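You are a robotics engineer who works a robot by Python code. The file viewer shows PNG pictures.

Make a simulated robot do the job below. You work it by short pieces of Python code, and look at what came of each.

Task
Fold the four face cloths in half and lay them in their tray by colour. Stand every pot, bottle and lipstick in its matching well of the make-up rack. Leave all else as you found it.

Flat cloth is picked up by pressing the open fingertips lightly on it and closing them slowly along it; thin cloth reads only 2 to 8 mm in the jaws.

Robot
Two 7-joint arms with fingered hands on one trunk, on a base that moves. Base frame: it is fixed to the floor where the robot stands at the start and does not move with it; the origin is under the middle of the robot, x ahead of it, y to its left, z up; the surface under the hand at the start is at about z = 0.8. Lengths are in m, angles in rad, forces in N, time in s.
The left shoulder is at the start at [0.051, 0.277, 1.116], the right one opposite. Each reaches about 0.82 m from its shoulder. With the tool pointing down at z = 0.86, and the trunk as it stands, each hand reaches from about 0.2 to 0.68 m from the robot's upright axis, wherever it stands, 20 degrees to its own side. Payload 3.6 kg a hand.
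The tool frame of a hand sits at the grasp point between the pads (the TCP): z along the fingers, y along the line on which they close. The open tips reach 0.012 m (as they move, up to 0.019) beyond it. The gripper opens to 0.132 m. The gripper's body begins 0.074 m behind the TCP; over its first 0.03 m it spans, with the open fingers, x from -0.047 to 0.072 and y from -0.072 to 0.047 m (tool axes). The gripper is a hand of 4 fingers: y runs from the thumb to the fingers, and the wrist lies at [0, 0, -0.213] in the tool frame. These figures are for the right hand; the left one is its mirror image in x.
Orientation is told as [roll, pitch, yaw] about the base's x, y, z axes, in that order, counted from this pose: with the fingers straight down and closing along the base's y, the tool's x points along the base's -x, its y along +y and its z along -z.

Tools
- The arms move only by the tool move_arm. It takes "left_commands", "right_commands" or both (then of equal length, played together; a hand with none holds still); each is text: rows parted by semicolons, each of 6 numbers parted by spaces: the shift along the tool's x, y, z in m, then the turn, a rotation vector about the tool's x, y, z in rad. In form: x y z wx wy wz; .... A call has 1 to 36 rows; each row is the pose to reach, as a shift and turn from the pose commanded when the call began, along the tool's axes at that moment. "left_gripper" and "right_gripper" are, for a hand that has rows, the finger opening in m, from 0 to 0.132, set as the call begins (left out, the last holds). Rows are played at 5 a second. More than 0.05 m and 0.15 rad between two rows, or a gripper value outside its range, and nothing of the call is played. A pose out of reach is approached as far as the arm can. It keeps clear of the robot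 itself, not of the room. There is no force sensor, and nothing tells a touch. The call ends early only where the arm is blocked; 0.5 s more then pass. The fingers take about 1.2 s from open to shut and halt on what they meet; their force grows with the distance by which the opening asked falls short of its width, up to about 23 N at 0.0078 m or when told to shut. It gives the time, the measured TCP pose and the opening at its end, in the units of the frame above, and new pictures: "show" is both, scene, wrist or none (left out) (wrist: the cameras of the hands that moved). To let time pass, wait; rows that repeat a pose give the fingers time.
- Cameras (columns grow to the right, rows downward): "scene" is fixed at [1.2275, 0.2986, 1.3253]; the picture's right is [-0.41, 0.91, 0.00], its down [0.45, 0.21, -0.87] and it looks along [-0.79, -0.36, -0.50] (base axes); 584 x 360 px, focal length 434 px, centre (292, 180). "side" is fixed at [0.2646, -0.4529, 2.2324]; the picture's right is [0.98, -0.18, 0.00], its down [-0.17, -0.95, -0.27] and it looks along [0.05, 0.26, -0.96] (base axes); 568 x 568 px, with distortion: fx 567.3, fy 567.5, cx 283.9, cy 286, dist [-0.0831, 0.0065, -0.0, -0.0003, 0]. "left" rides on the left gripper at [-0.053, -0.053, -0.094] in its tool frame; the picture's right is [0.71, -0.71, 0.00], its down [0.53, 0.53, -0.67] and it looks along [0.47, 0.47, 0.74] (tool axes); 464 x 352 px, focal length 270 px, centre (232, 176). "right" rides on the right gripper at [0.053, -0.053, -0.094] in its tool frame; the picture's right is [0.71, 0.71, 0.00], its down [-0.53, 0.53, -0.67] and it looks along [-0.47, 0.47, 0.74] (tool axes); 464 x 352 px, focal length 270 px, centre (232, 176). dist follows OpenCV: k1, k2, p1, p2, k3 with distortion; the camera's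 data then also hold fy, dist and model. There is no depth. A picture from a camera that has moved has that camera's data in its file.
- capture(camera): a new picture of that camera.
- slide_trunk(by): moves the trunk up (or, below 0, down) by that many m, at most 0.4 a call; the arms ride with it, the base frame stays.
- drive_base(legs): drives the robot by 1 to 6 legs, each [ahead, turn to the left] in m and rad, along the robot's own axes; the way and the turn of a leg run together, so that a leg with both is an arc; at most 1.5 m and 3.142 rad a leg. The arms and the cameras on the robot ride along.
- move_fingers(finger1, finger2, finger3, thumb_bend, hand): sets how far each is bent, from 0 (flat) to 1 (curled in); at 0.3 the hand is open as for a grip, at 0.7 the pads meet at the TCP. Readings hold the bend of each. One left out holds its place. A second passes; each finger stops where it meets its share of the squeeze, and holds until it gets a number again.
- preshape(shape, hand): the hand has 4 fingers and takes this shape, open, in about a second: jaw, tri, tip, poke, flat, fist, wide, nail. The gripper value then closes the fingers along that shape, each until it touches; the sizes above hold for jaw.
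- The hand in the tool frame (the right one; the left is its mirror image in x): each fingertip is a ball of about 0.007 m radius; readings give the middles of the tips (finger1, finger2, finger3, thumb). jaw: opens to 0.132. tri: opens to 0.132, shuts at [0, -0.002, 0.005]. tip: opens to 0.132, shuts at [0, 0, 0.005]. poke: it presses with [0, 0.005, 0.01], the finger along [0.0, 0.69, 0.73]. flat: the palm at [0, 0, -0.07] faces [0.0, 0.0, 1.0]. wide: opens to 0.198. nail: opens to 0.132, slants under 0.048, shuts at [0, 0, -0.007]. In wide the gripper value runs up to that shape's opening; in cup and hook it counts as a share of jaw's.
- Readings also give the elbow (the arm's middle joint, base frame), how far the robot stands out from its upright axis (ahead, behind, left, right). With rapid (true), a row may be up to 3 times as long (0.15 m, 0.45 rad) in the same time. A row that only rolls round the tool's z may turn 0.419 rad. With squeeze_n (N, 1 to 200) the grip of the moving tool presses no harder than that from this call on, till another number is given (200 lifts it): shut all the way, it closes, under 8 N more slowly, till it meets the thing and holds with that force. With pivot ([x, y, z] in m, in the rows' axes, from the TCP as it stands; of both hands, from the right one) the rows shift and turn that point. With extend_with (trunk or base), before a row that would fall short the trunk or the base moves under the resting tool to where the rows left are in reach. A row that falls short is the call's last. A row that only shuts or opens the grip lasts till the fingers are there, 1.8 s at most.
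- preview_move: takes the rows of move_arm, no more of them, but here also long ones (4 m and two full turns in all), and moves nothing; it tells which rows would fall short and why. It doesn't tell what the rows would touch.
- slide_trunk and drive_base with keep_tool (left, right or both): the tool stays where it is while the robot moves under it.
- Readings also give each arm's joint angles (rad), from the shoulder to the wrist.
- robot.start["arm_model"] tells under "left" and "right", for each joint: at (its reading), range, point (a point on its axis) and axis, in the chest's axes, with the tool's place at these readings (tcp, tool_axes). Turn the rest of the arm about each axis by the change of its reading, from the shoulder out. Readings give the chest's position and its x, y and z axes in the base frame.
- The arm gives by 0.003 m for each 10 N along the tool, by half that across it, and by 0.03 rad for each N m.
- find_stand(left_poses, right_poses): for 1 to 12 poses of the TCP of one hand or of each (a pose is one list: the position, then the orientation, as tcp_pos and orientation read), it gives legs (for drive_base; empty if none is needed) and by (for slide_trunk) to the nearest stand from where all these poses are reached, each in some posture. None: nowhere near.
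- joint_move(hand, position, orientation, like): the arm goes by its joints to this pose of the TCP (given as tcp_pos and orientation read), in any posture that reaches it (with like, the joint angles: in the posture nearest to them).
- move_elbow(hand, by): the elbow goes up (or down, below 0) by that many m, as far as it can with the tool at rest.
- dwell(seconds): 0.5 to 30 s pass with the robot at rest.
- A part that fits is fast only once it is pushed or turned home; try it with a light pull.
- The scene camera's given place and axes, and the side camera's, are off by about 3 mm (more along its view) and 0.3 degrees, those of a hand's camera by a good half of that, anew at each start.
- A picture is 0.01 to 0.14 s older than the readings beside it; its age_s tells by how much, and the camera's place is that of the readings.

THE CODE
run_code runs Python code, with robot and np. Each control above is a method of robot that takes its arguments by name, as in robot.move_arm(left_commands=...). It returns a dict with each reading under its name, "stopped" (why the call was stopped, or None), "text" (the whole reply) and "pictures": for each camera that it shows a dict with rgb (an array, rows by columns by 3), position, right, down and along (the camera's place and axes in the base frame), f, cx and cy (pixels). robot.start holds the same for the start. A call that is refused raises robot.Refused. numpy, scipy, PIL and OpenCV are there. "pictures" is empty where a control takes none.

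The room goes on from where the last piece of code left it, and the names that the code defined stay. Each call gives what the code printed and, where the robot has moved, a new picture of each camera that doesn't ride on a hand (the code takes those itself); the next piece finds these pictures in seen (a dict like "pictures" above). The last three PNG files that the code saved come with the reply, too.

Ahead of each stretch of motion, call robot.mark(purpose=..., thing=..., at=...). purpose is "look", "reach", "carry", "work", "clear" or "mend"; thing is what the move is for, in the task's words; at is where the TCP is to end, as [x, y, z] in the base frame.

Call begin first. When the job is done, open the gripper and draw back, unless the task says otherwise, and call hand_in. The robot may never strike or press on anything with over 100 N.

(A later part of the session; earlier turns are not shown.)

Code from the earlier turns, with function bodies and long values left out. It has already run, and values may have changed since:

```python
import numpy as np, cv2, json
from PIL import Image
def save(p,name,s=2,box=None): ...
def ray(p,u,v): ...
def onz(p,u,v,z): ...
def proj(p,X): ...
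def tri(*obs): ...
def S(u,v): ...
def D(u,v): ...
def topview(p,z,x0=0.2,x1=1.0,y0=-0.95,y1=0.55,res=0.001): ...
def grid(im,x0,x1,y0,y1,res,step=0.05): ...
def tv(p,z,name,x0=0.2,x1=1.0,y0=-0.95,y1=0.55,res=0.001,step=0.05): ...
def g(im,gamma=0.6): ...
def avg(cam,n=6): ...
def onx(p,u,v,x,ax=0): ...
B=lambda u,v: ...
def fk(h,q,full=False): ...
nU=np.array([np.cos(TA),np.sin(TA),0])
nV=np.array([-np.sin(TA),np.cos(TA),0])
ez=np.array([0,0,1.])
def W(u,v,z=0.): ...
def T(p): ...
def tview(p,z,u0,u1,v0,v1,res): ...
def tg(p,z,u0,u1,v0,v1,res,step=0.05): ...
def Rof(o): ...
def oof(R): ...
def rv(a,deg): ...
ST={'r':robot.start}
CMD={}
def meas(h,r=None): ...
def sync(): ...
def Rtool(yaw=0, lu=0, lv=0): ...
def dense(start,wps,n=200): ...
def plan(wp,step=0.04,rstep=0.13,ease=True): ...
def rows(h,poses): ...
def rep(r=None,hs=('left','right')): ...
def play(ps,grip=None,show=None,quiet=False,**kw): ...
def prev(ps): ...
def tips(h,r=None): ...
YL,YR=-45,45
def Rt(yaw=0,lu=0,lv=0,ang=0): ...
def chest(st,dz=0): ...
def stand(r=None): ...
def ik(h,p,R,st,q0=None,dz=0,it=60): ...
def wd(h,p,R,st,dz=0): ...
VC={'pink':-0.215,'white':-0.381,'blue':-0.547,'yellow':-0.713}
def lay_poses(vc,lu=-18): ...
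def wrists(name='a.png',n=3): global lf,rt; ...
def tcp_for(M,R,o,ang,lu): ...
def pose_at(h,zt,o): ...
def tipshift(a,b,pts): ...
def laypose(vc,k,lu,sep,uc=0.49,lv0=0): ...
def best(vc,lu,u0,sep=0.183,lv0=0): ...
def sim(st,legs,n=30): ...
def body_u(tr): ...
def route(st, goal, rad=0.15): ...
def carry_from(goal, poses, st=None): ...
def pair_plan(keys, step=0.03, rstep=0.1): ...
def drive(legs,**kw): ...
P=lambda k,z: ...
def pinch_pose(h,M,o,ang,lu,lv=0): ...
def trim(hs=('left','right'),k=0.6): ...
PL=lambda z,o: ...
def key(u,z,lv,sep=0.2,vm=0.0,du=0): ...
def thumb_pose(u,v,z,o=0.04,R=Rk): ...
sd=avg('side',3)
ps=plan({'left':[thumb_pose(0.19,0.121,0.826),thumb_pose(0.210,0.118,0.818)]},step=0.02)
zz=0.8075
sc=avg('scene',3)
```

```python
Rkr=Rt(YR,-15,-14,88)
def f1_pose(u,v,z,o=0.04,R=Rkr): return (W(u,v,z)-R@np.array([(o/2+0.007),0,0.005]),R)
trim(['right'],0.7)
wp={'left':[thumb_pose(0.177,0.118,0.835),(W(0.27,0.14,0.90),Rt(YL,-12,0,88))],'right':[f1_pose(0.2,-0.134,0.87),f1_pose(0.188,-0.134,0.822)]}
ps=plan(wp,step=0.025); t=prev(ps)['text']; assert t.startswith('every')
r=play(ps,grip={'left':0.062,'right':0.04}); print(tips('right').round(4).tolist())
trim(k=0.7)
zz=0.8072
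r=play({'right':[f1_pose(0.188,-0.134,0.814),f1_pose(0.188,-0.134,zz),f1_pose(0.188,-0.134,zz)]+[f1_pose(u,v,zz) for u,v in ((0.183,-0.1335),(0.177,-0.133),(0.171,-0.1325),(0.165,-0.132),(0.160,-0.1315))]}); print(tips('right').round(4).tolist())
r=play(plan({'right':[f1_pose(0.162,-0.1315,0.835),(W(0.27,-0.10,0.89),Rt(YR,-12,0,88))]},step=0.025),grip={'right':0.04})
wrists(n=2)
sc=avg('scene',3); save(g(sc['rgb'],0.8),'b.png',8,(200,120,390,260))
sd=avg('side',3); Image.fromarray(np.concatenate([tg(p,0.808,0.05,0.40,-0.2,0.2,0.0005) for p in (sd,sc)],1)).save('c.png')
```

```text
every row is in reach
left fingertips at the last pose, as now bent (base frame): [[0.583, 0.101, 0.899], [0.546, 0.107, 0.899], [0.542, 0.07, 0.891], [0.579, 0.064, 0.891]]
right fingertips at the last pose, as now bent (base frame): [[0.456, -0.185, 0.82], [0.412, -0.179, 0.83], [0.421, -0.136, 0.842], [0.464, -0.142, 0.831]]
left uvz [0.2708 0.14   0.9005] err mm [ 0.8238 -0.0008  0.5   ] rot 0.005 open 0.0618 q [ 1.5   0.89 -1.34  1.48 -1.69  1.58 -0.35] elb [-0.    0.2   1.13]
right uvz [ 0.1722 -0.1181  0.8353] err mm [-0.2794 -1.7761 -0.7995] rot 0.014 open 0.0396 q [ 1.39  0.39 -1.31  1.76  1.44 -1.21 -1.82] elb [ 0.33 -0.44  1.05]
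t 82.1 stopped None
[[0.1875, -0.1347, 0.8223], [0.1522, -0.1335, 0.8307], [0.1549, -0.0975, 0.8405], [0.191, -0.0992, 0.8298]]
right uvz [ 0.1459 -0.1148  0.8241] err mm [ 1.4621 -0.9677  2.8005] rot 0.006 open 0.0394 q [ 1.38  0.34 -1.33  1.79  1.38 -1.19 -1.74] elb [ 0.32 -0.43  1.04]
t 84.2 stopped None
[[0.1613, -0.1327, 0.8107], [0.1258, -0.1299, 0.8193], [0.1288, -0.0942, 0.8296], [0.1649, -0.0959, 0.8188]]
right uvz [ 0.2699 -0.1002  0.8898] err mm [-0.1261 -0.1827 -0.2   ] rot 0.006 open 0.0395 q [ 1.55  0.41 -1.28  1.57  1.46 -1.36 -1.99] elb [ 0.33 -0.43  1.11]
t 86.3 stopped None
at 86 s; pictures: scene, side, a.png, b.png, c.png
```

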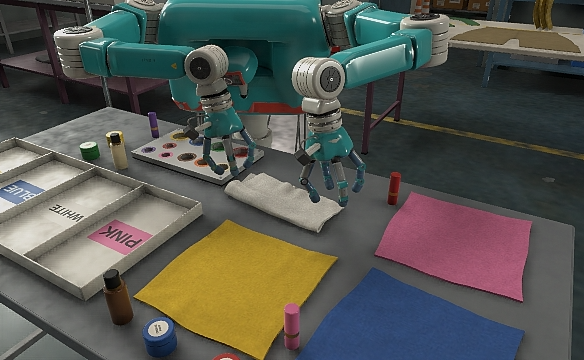

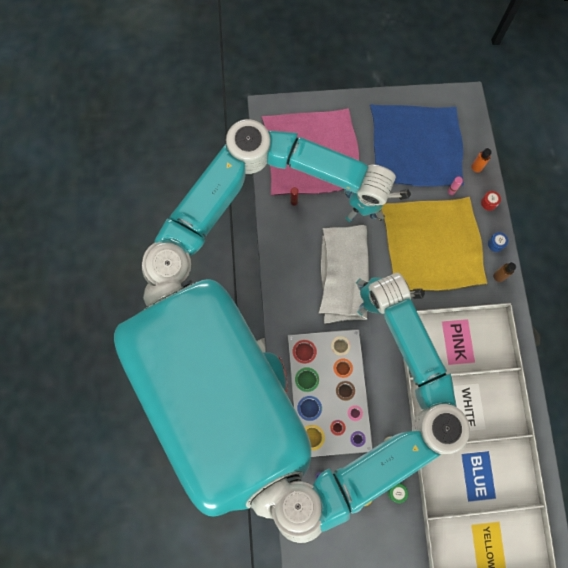

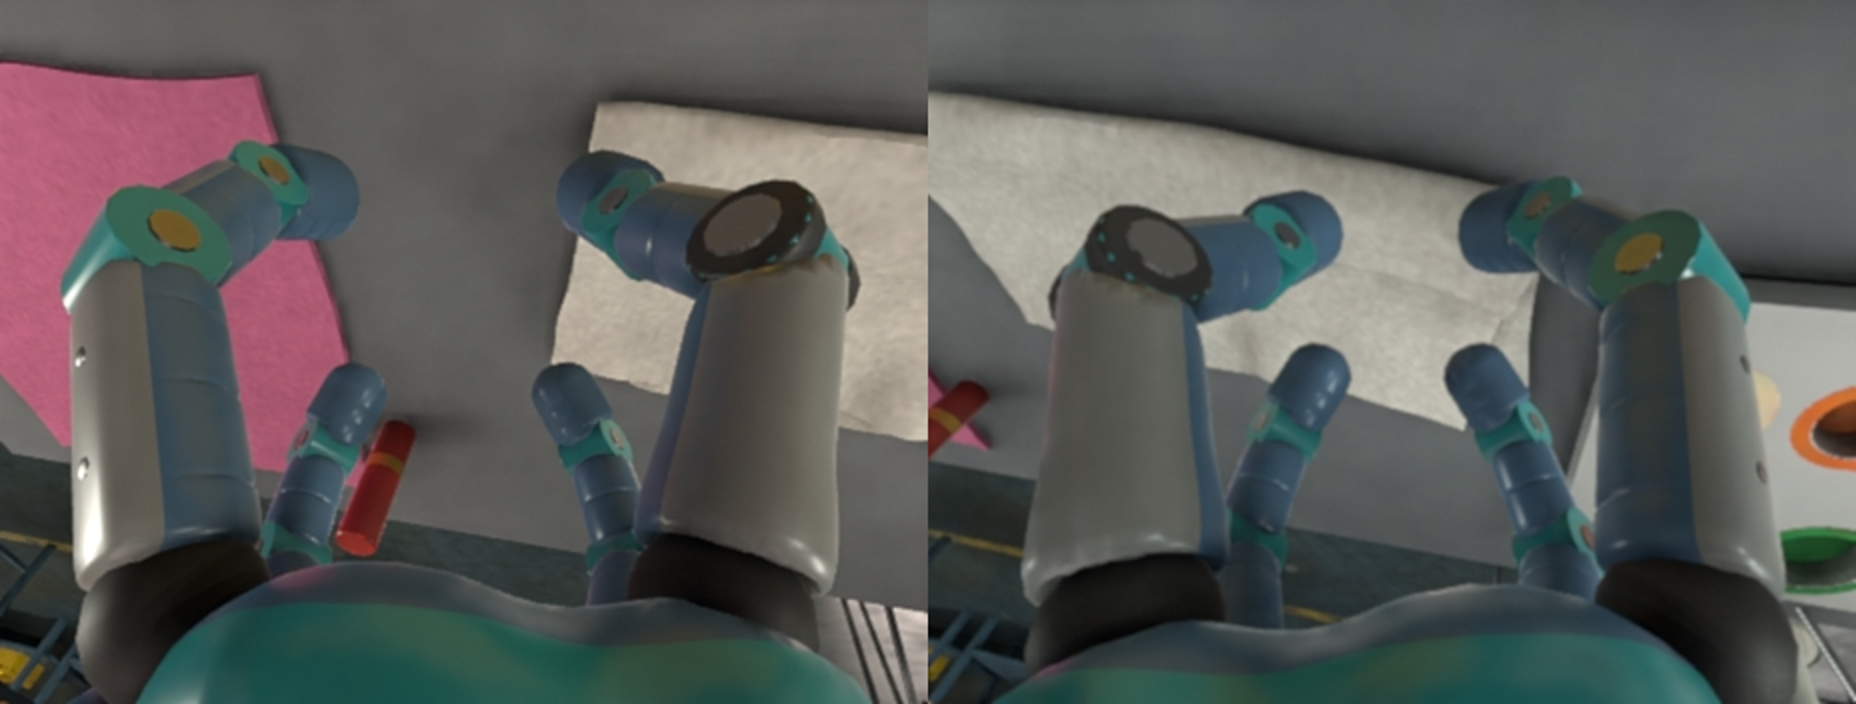

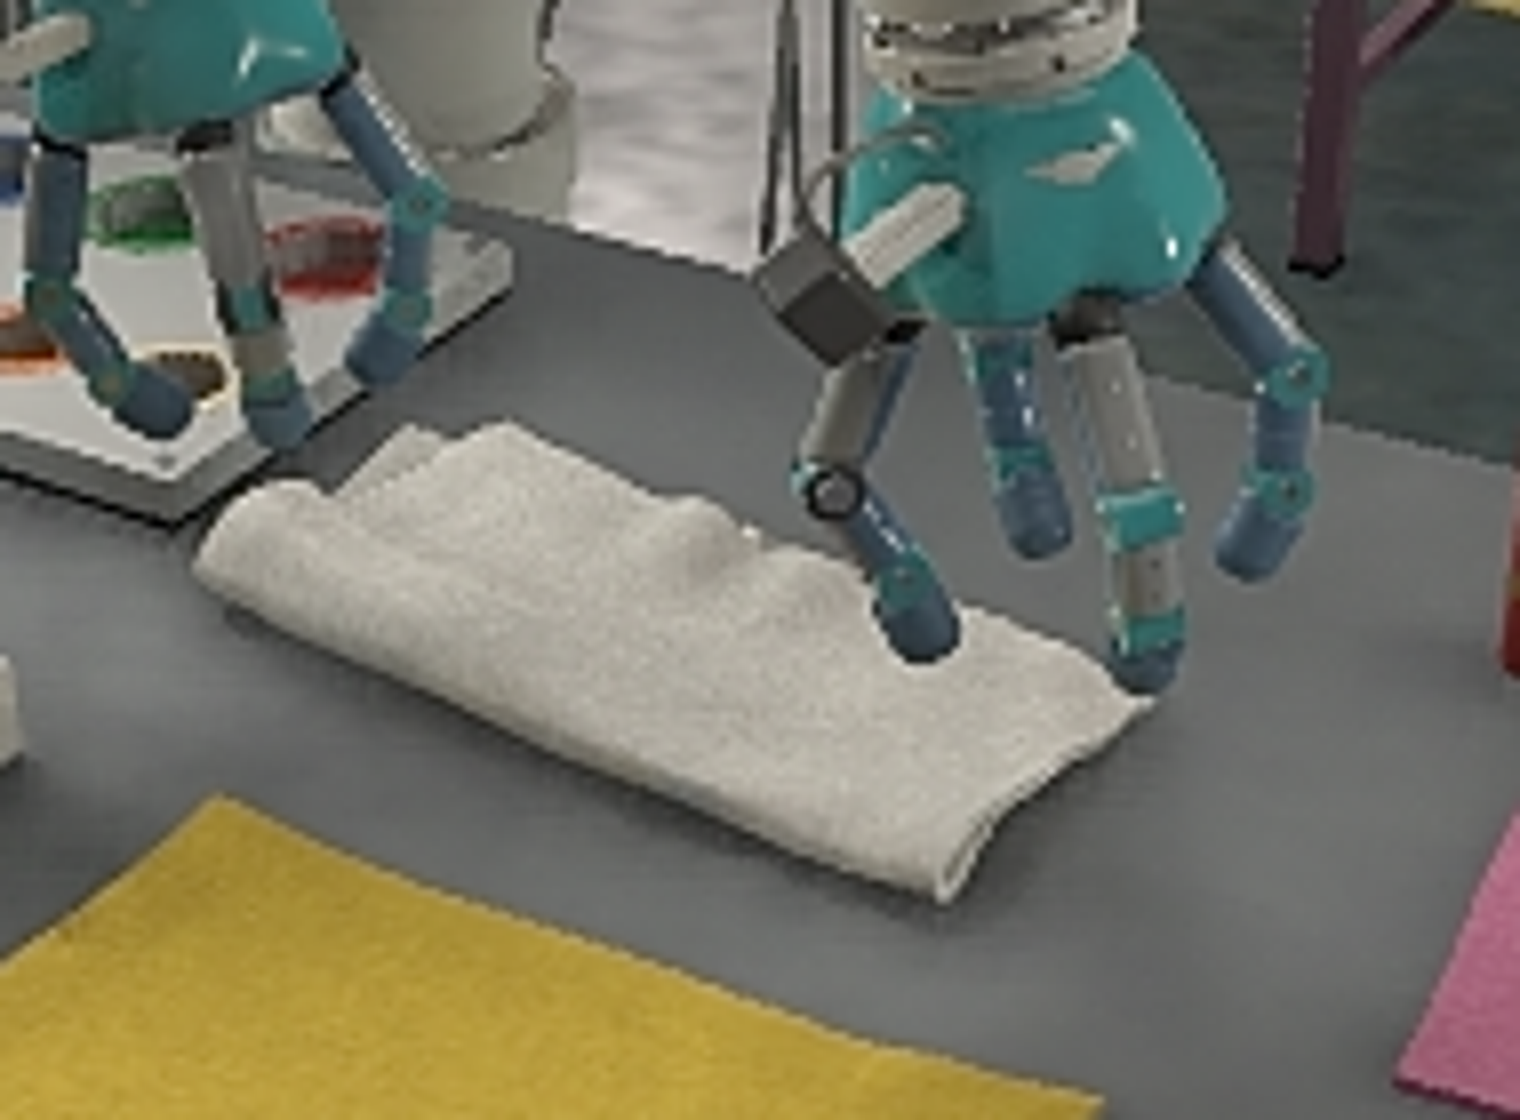

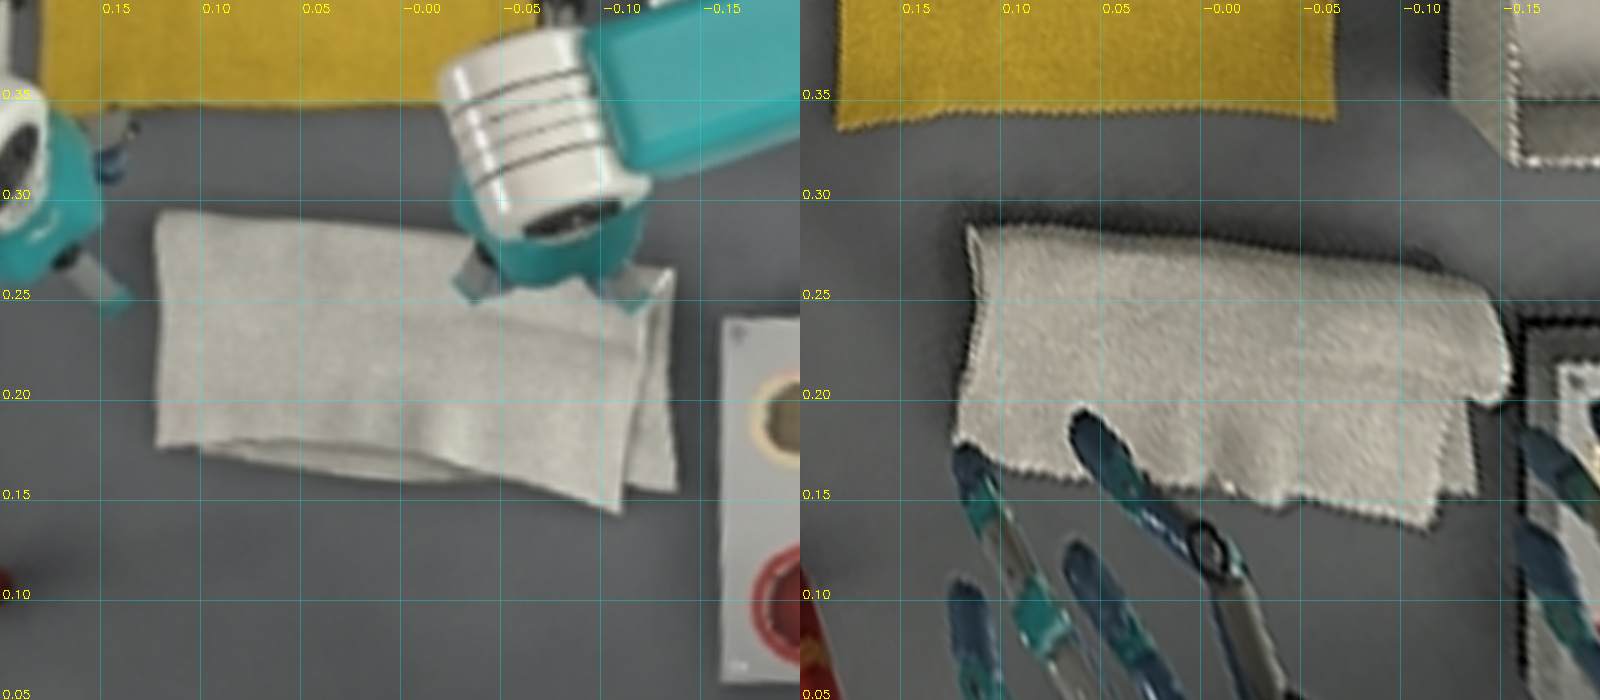

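```python
trim(k=0.4)
def bite_pose(h,inner,o,ang,zin,lu=-12,side=+1,dzo=0.0055):
    # inner: (u,v) of the pinning fingertip; side=+1: it is on the +v' side
    a=(o/2+0.007)/np.sqrt(2); lv=-side*min(np.degrees(np.arcsin(min(1,dzo/(2*a)))),12)
    ev=rv(ez,ang)@rv(nU,-lv)@nV
    return pinch_pose(h,W(*inner,zin)-side*a*ev,o,ang,lu,lv)
INN={'left':(0.2555,0.093),'right':(0.235,-0.097)}; AB=84
robot.mark(purpose='reach',thing='white face cloth',at=bite_pose('left',INN['left'],0.06,AB,0.812)[0].tolist())
ps=plan({h:[bite_pose(h,INN[h],0.06,AB,0.838)] for h in INN},step=0.025); t=prev(ps)['text']; assert t.startswith('every')
r=play(ps,grip={h:0.06 for h in INN},squeeze_n=10)
for h in INN: print(tips(h).round(4).tolist())
trim(k=0.5)
r=play(plan({h:[bite_pose(h,INN[h],0.06,AB,0.8118)] for h in INN},step=0.011))
for h in INN: print(tips(h).round(4).tolist())
wrists('c.png',1)
for o in (0.044,0.03):
    r=play({h:[bite_pose(h,INN[h],o,AB,0.8118)] for h in INN},grip={h:o for h in INN},quiet=True)
    for h in INN: print(r[h+'_opening'],tips(h).round(4).tolist())
wrists(n=1)
sc=avg('scene',2); save(g(sc['rgb'],0.8),'b.png',8,(200,120,390,260))
```

```text
every row is in reach
left fingertips at the last pose, as now bent (base frame): [[0.606, 0.079, 0.843], [0.554, 0.09, 0.849], [0.543, 0.039, 0.838], [0.594, 0.028, 0.832]]
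right fingertips at the last pose, as now bent (base frame): [[0.55, -0.15, 0.835], [0.513, -0.142, 0.839], [0.521, -0.106, 0.847], [0.557, -0.114, 0.843]]
left uvz [0.2846 0.1155 0.8437] err mm [-0.4013  0.9646 -1.8231] rot 0.004 open 0.0602 q [ 1.46  0.72 -1.4   1.32 -1.71  1.57 -0.44] elb [0.03 0.17 1.1 ]
right uvz [ 0.2641 -0.076   0.8467] err mm [-0.3748 -0.6161  1.1769] rot 0.005 open 0.059 q [ 1.49  0.32 -1.3   1.4   1.49 -1.28 -2.01] elb [ 0.32 -0.41  1.07]
t 87.9 stopped None
[[0.3135, 0.1387, 0.8414], [0.2619, 0.1451, 0.8474], [0.2555, 0.0949, 0.8364], [0.3067, 0.0889, 0.8302]]
[[0.2862, -0.1031, 0.8335], [0.2349, -0.0975, 0.8395], [0.2413, -0.0465, 0.8501], [0.2915, -0.053, 0.8444]]
left uvz [0.2851 0.114  0.8213] err mm [ 0.0561 -0.5977  1.9769] rot 0.004 open 0.0602 q [ 1.43  0.7  -1.42  1.3  -1.74  1.53 -0.44] elb [0.04 0.16 1.09]
right uvz [ 0.262  -0.0761  0.8212] err mm [-2.4743 -0.7252  1.8769] rot 0.005 open 0.0591 q [ 1.45  0.29 -1.33  1.38  1.45 -1.25 -2.03] elb [ 0.32 -0.41  1.06]
t 89.2 stopped None
[[0.3139, 0.1371, 0.819], [0.2624, 0.1435, 0.825], [0.2565, 0.0926, 0.8139], [0.3072, 0.0874, 0.8078]]
[[0.2831, -0.1018, 0.8087], [0.2328, -0.0976, 0.814], [0.2392, -0.0466, 0.8245], [0.2894, -0.0531, 0.8188]]
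0.0473 [[0.302, 0.1296, 0.8172], [0.2602, 0.1343, 0.8224], [0.255, 0.0932, 0.8146], [0.297, 0.0892, 0.8077]]
0.0468 [[0.2772, -0.1014, 0.8084], [0.2355, -0.0965, 0.8136], [0.2407, -0.0547, 0.8227], [0.2826, -0.0589, 0.8169]]
0.0248 [[0.2847, 0.115, 0.8143], [0.2623, 0.1168, 0.8189], [0.2601, 0.0953, 0.8144], [0.2811, 0.0941, 0.8104]]
0.0255 [[0.2628, -0.0964, 0.8077], [0.24, -0.093, 0.8141], [0.2418, -0.071, 0.8175], [0.2662, -0.0727, 0.812]]
at 92 s; pictures: scene, side, c.png, a.png, b.png
```

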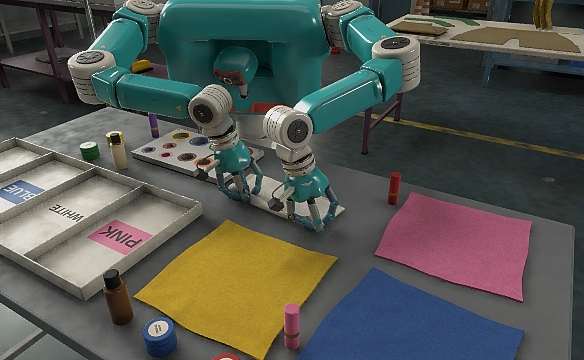

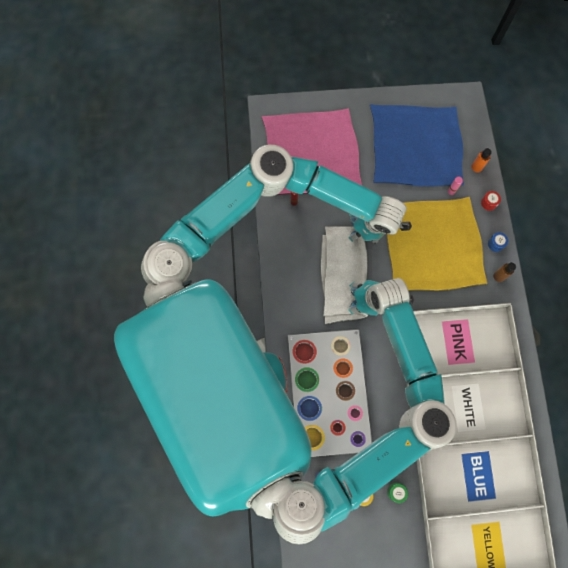

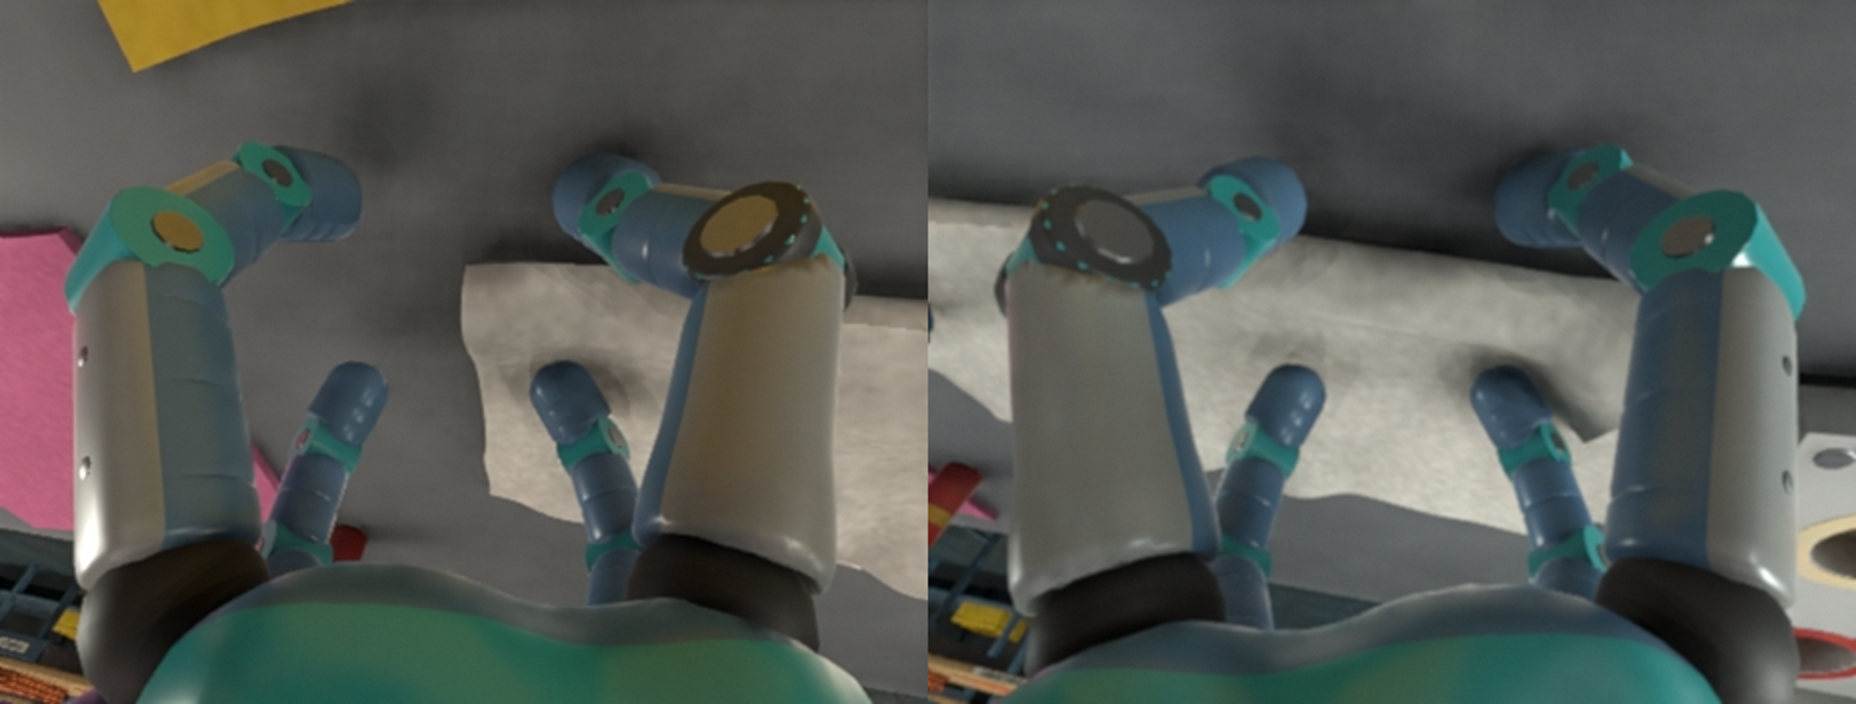

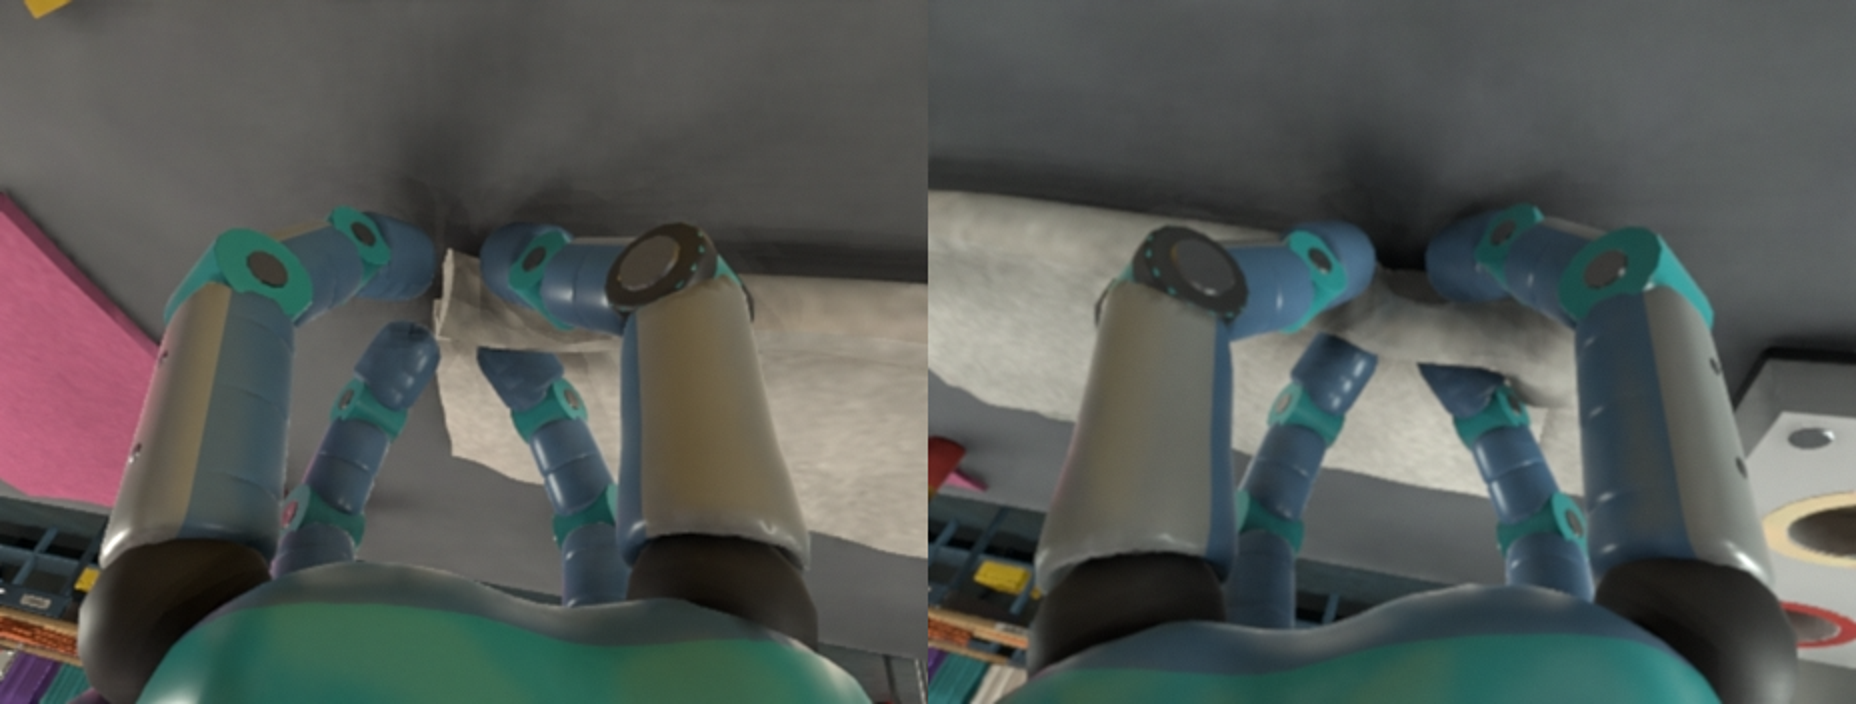

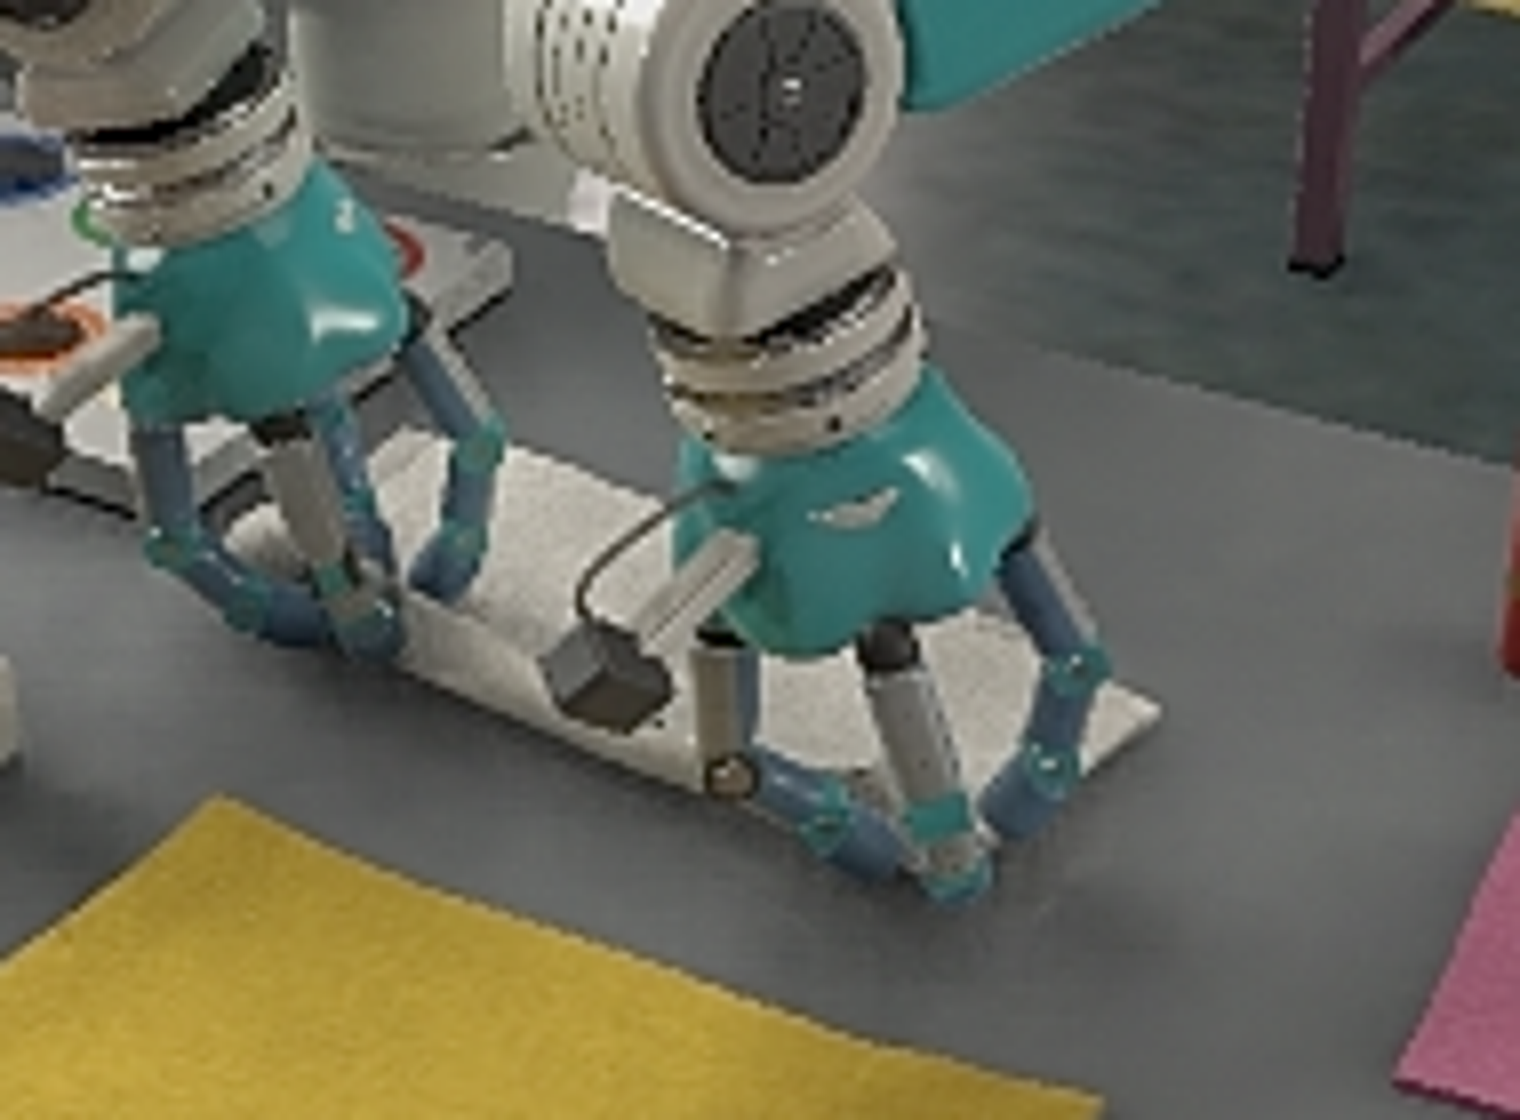

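```python
r=play({h:[bite_pose(h,INN[h],0.018,AB,0.8122)]*3 for h in INN},grip={h:0.0 for h in INN},quiet=True)
for h in INN: print(r[h+'_opening'],tips(h).round(4).tolist())
wrists('c.png',1)
robot.mark(purpose='carry',thing='white face cloth',at=W(0.2,0.09,0.97).tolist())
pl,pr=CMD['left'][0],CMD['right'][0]; e=(pl-pr)/np.linalg.norm(pl-pr); print('sep',np.linalg.norm(pl-pr))
keys=[{'left':(pl+ez*0.05-nU*0.008-e*0.001,CMD['left'][1]),'right':(pr+ez*0.05-nU*0.008+e*0.001,CMD['right'][1])},
      {'left':(pl+ez*0.16-nU*0.04-e*0.0015,Rt(YL,-17,0,AB)),'right':(pr+ez*0.16-nU*0.04+e*0.0015,Rt(YR,-17,0,AB))}]
ps=pair_plan(keys,step=0.025); t=prev(ps)['text']; assert t.startswith('every')
r=play(ps)
wrists(n=1)
save(g(avg('scene',1)['rgb'],0.8),'b.png',7,(190,80,370,240))
```

```text
0.02 [[0.2791, 0.1091, 0.817], [0.2661, 0.1077, 0.8213], [0.2601, 0.0947, 0.8173], [0.2762, 0.0933, 0.8127]]
0.021 [[0.2544, -0.0972, 0.8106], [0.2375, -0.0949, 0.814], [0.2408, -0.0786, 0.8168], [0.2557, -0.0807, 0.8128]]
sep 0.19110272106906273
every row is in reach
left fingertips at the last pose, as now bent (base frame): [[0.527, 0.055, 0.978], [0.512, 0.055, 0.979], [0.507, 0.043, 0.972], [0.523, 0.04, 0.972]]
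right fingertips at the last pose, as now bent (base frame): [[0.486, -0.145, 0.972], [0.469, -0.141, 0.972], [0.473, -0.126, 0.977], [0.489, -0.128, 0.976]]
left uvz [0.2294 0.0995 0.9782] err mm [ 0.5519 -0.6775  1.2675] rot 0.004 open 0.0177 q [ 1.63  0.97 -1.29  1.77 -1.63  1.74 -0.21] elb [-0.02  0.2   1.18]
right uvz [ 0.2076 -0.0871  0.9762] err mm [-1.1454 -0.2555 -0.7325] rot 0.004 open 0.0163 q [ 1.7   0.39 -1.18  1.7   1.51 -1.42 -1.72] elb [ 0.32 -0.41  1.15]
t 94.9 stopped None
at 96 s; pictures: scene, side, c.png, a.png, b.png
```

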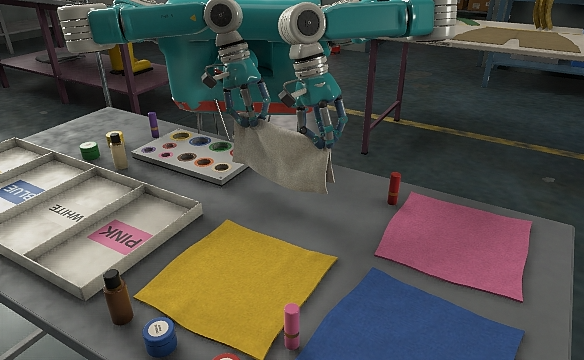

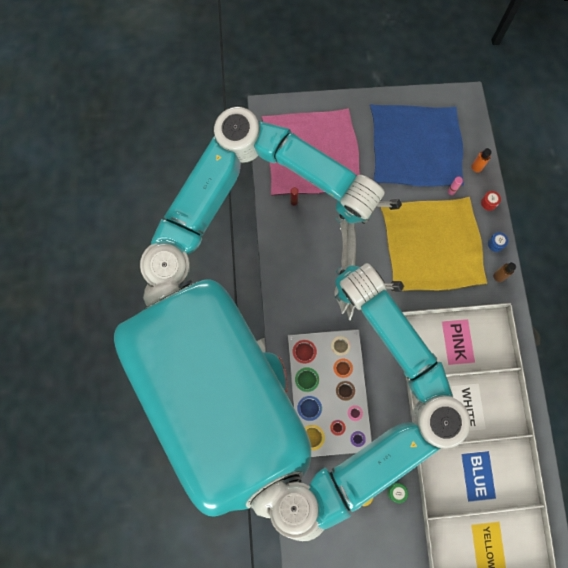

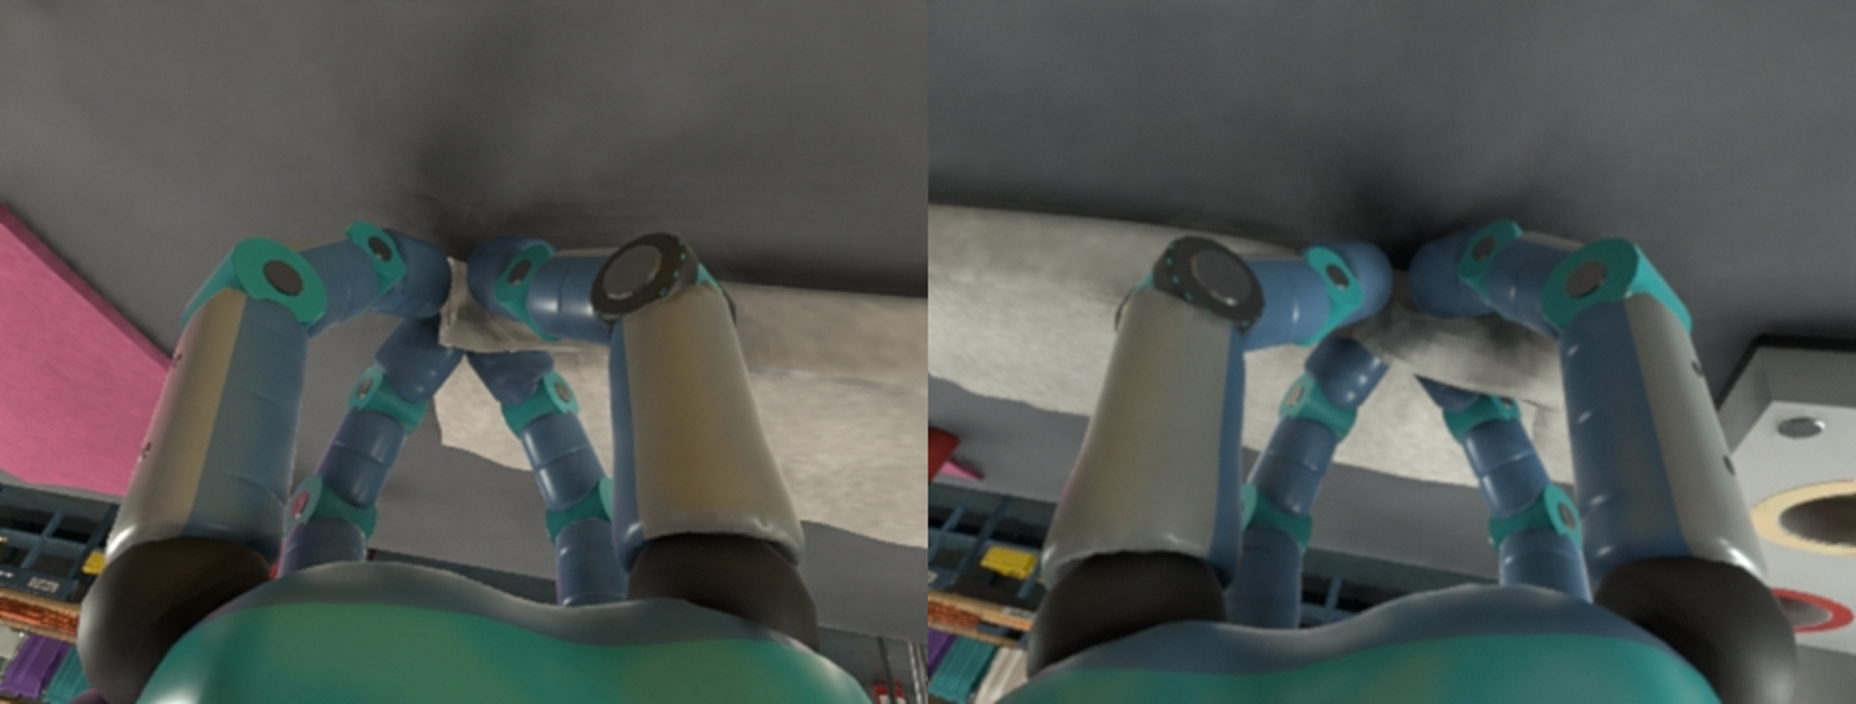

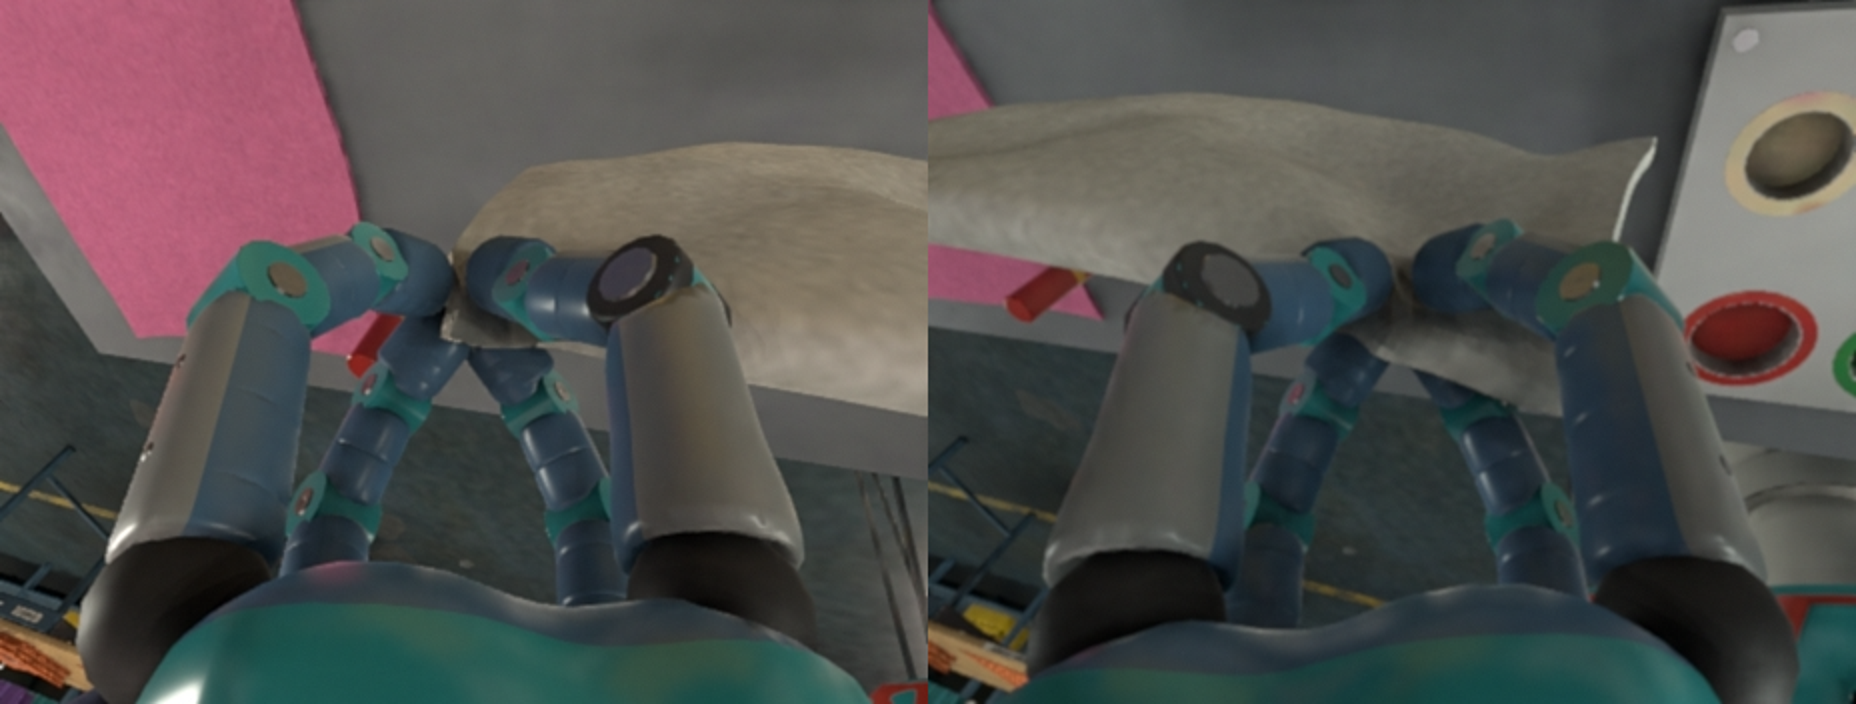

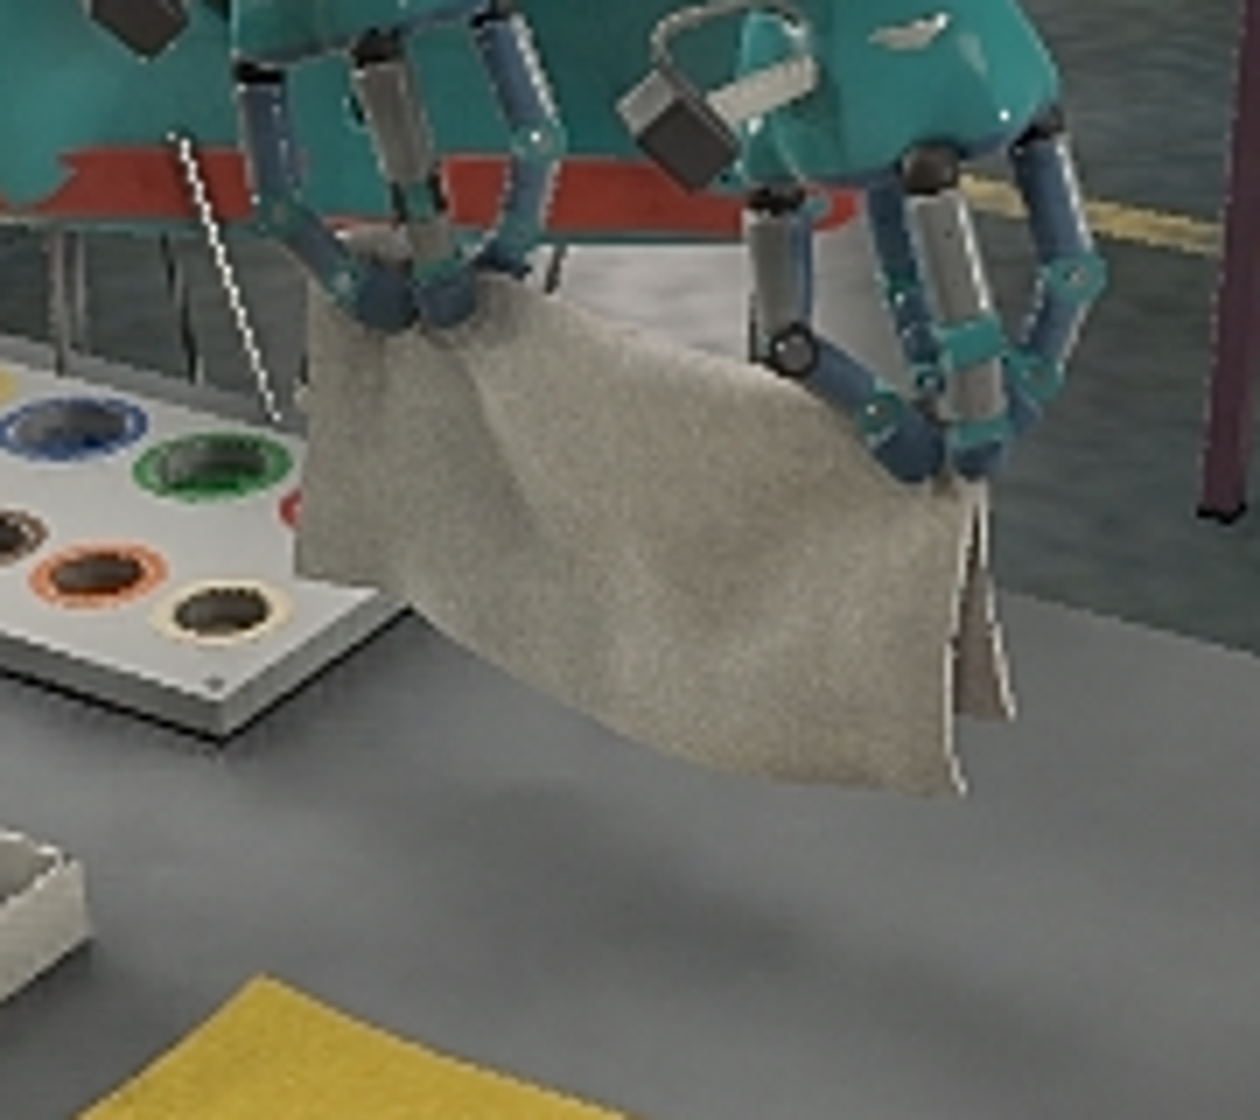

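```python
trim(k=0.5)
sep=float(np.linalg.norm(CMD['left'][0]-CMD['right'][0])); print(sep)
goal=(-0.133,-0.30,-26.5)
cp=carry_from(goal,laypose(VC['white'],(-0.03,1.03,0),-25,sep,uc=0.46)); print({h:T(p) for h,(p,R) in cp.items()})
ps=pair_plan([cp],step=0.025,rstep=0.09); t=prev(ps)['text']; assert t.startswith('every')
robot.mark(purpose='carry',thing='white face cloth',at=W(0.597,VC['white']+0.04,0.84).tolist())
r=play(ps)
def held(r=None):
    r=r or ST['r']; return min(r['left_opening'],r['right_opening'])>0.009
assert held()
r=drive([[0.0,float(np.radians(-52))]]); rep()
wrists(n=1)
save(g(avg('scene',1)['rgb'],0.8),'b.png',7,(0,70,220,240))
```

```text
0.18798862208554185
{'left': array([0.3908, 0.1439, 1.03  ]), 'right': array([ 0.2745, -0.0038,  1.03  ])}
every row is in reach
left fingertips at the last pose, as now bent (base frame): [[0.693, 0.076, 1.031], [0.681, 0.081, 1.032], [0.672, 0.077, 1.024], [0.684, 0.066, 1.022]]
right fingertips at the last pose, as now bent (base frame): [[0.555, -0.071, 1.022], [0.542, -0.058, 1.024], [0.553, -0.046, 1.03], [0.565, -0.058, 1.03]]
left uvz [0.3906 0.1443 1.0308] err mm [-0.2185  0.3803  0.8   ] rot 0.010 open 0.0145 q [ 1.75  0.68 -1.32  1.06 -1.8   1.52 -1.16] elb [0.05 0.13 1.18]
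right uvz [ 0.2755 -0.0042  1.0312] err mm [ 0.9244 -0.3655  1.2   ] rot 0.007 open 0.0163 q [ 1.88  0.22 -1.21  1.25  1.41 -1.43 -1.38] elb [ 0.27 -0.36  1.19]
t 99.0 stopped None
stand [ -0.0996  -0.2842 -28.0472] stopped None t 102.4 chest [0.1636, -0.3088, 1.0944]
left uvz [ 0.5825 -0.4113  1.0298] err mm [0. 0. 0.] rot 0.000 open 0.0145 q [ 1.75  0.68 -1.32  1.05 -1.8   1.53 -1.16] elb [ 0.37 -0.15  1.18]
right uvz [ 0.3965 -0.4083  1.03  ] err mm [0. 0. 0.] rot 0.000 open 0.0156 q [ 1.88  0.22 -1.21  1.26  1.4  -1.43 -1.37] elb [ 0.12 -0.62  1.19]
t 102.4 stopped None
at 104 s; pictures: scene, side, a.png, b.png
```

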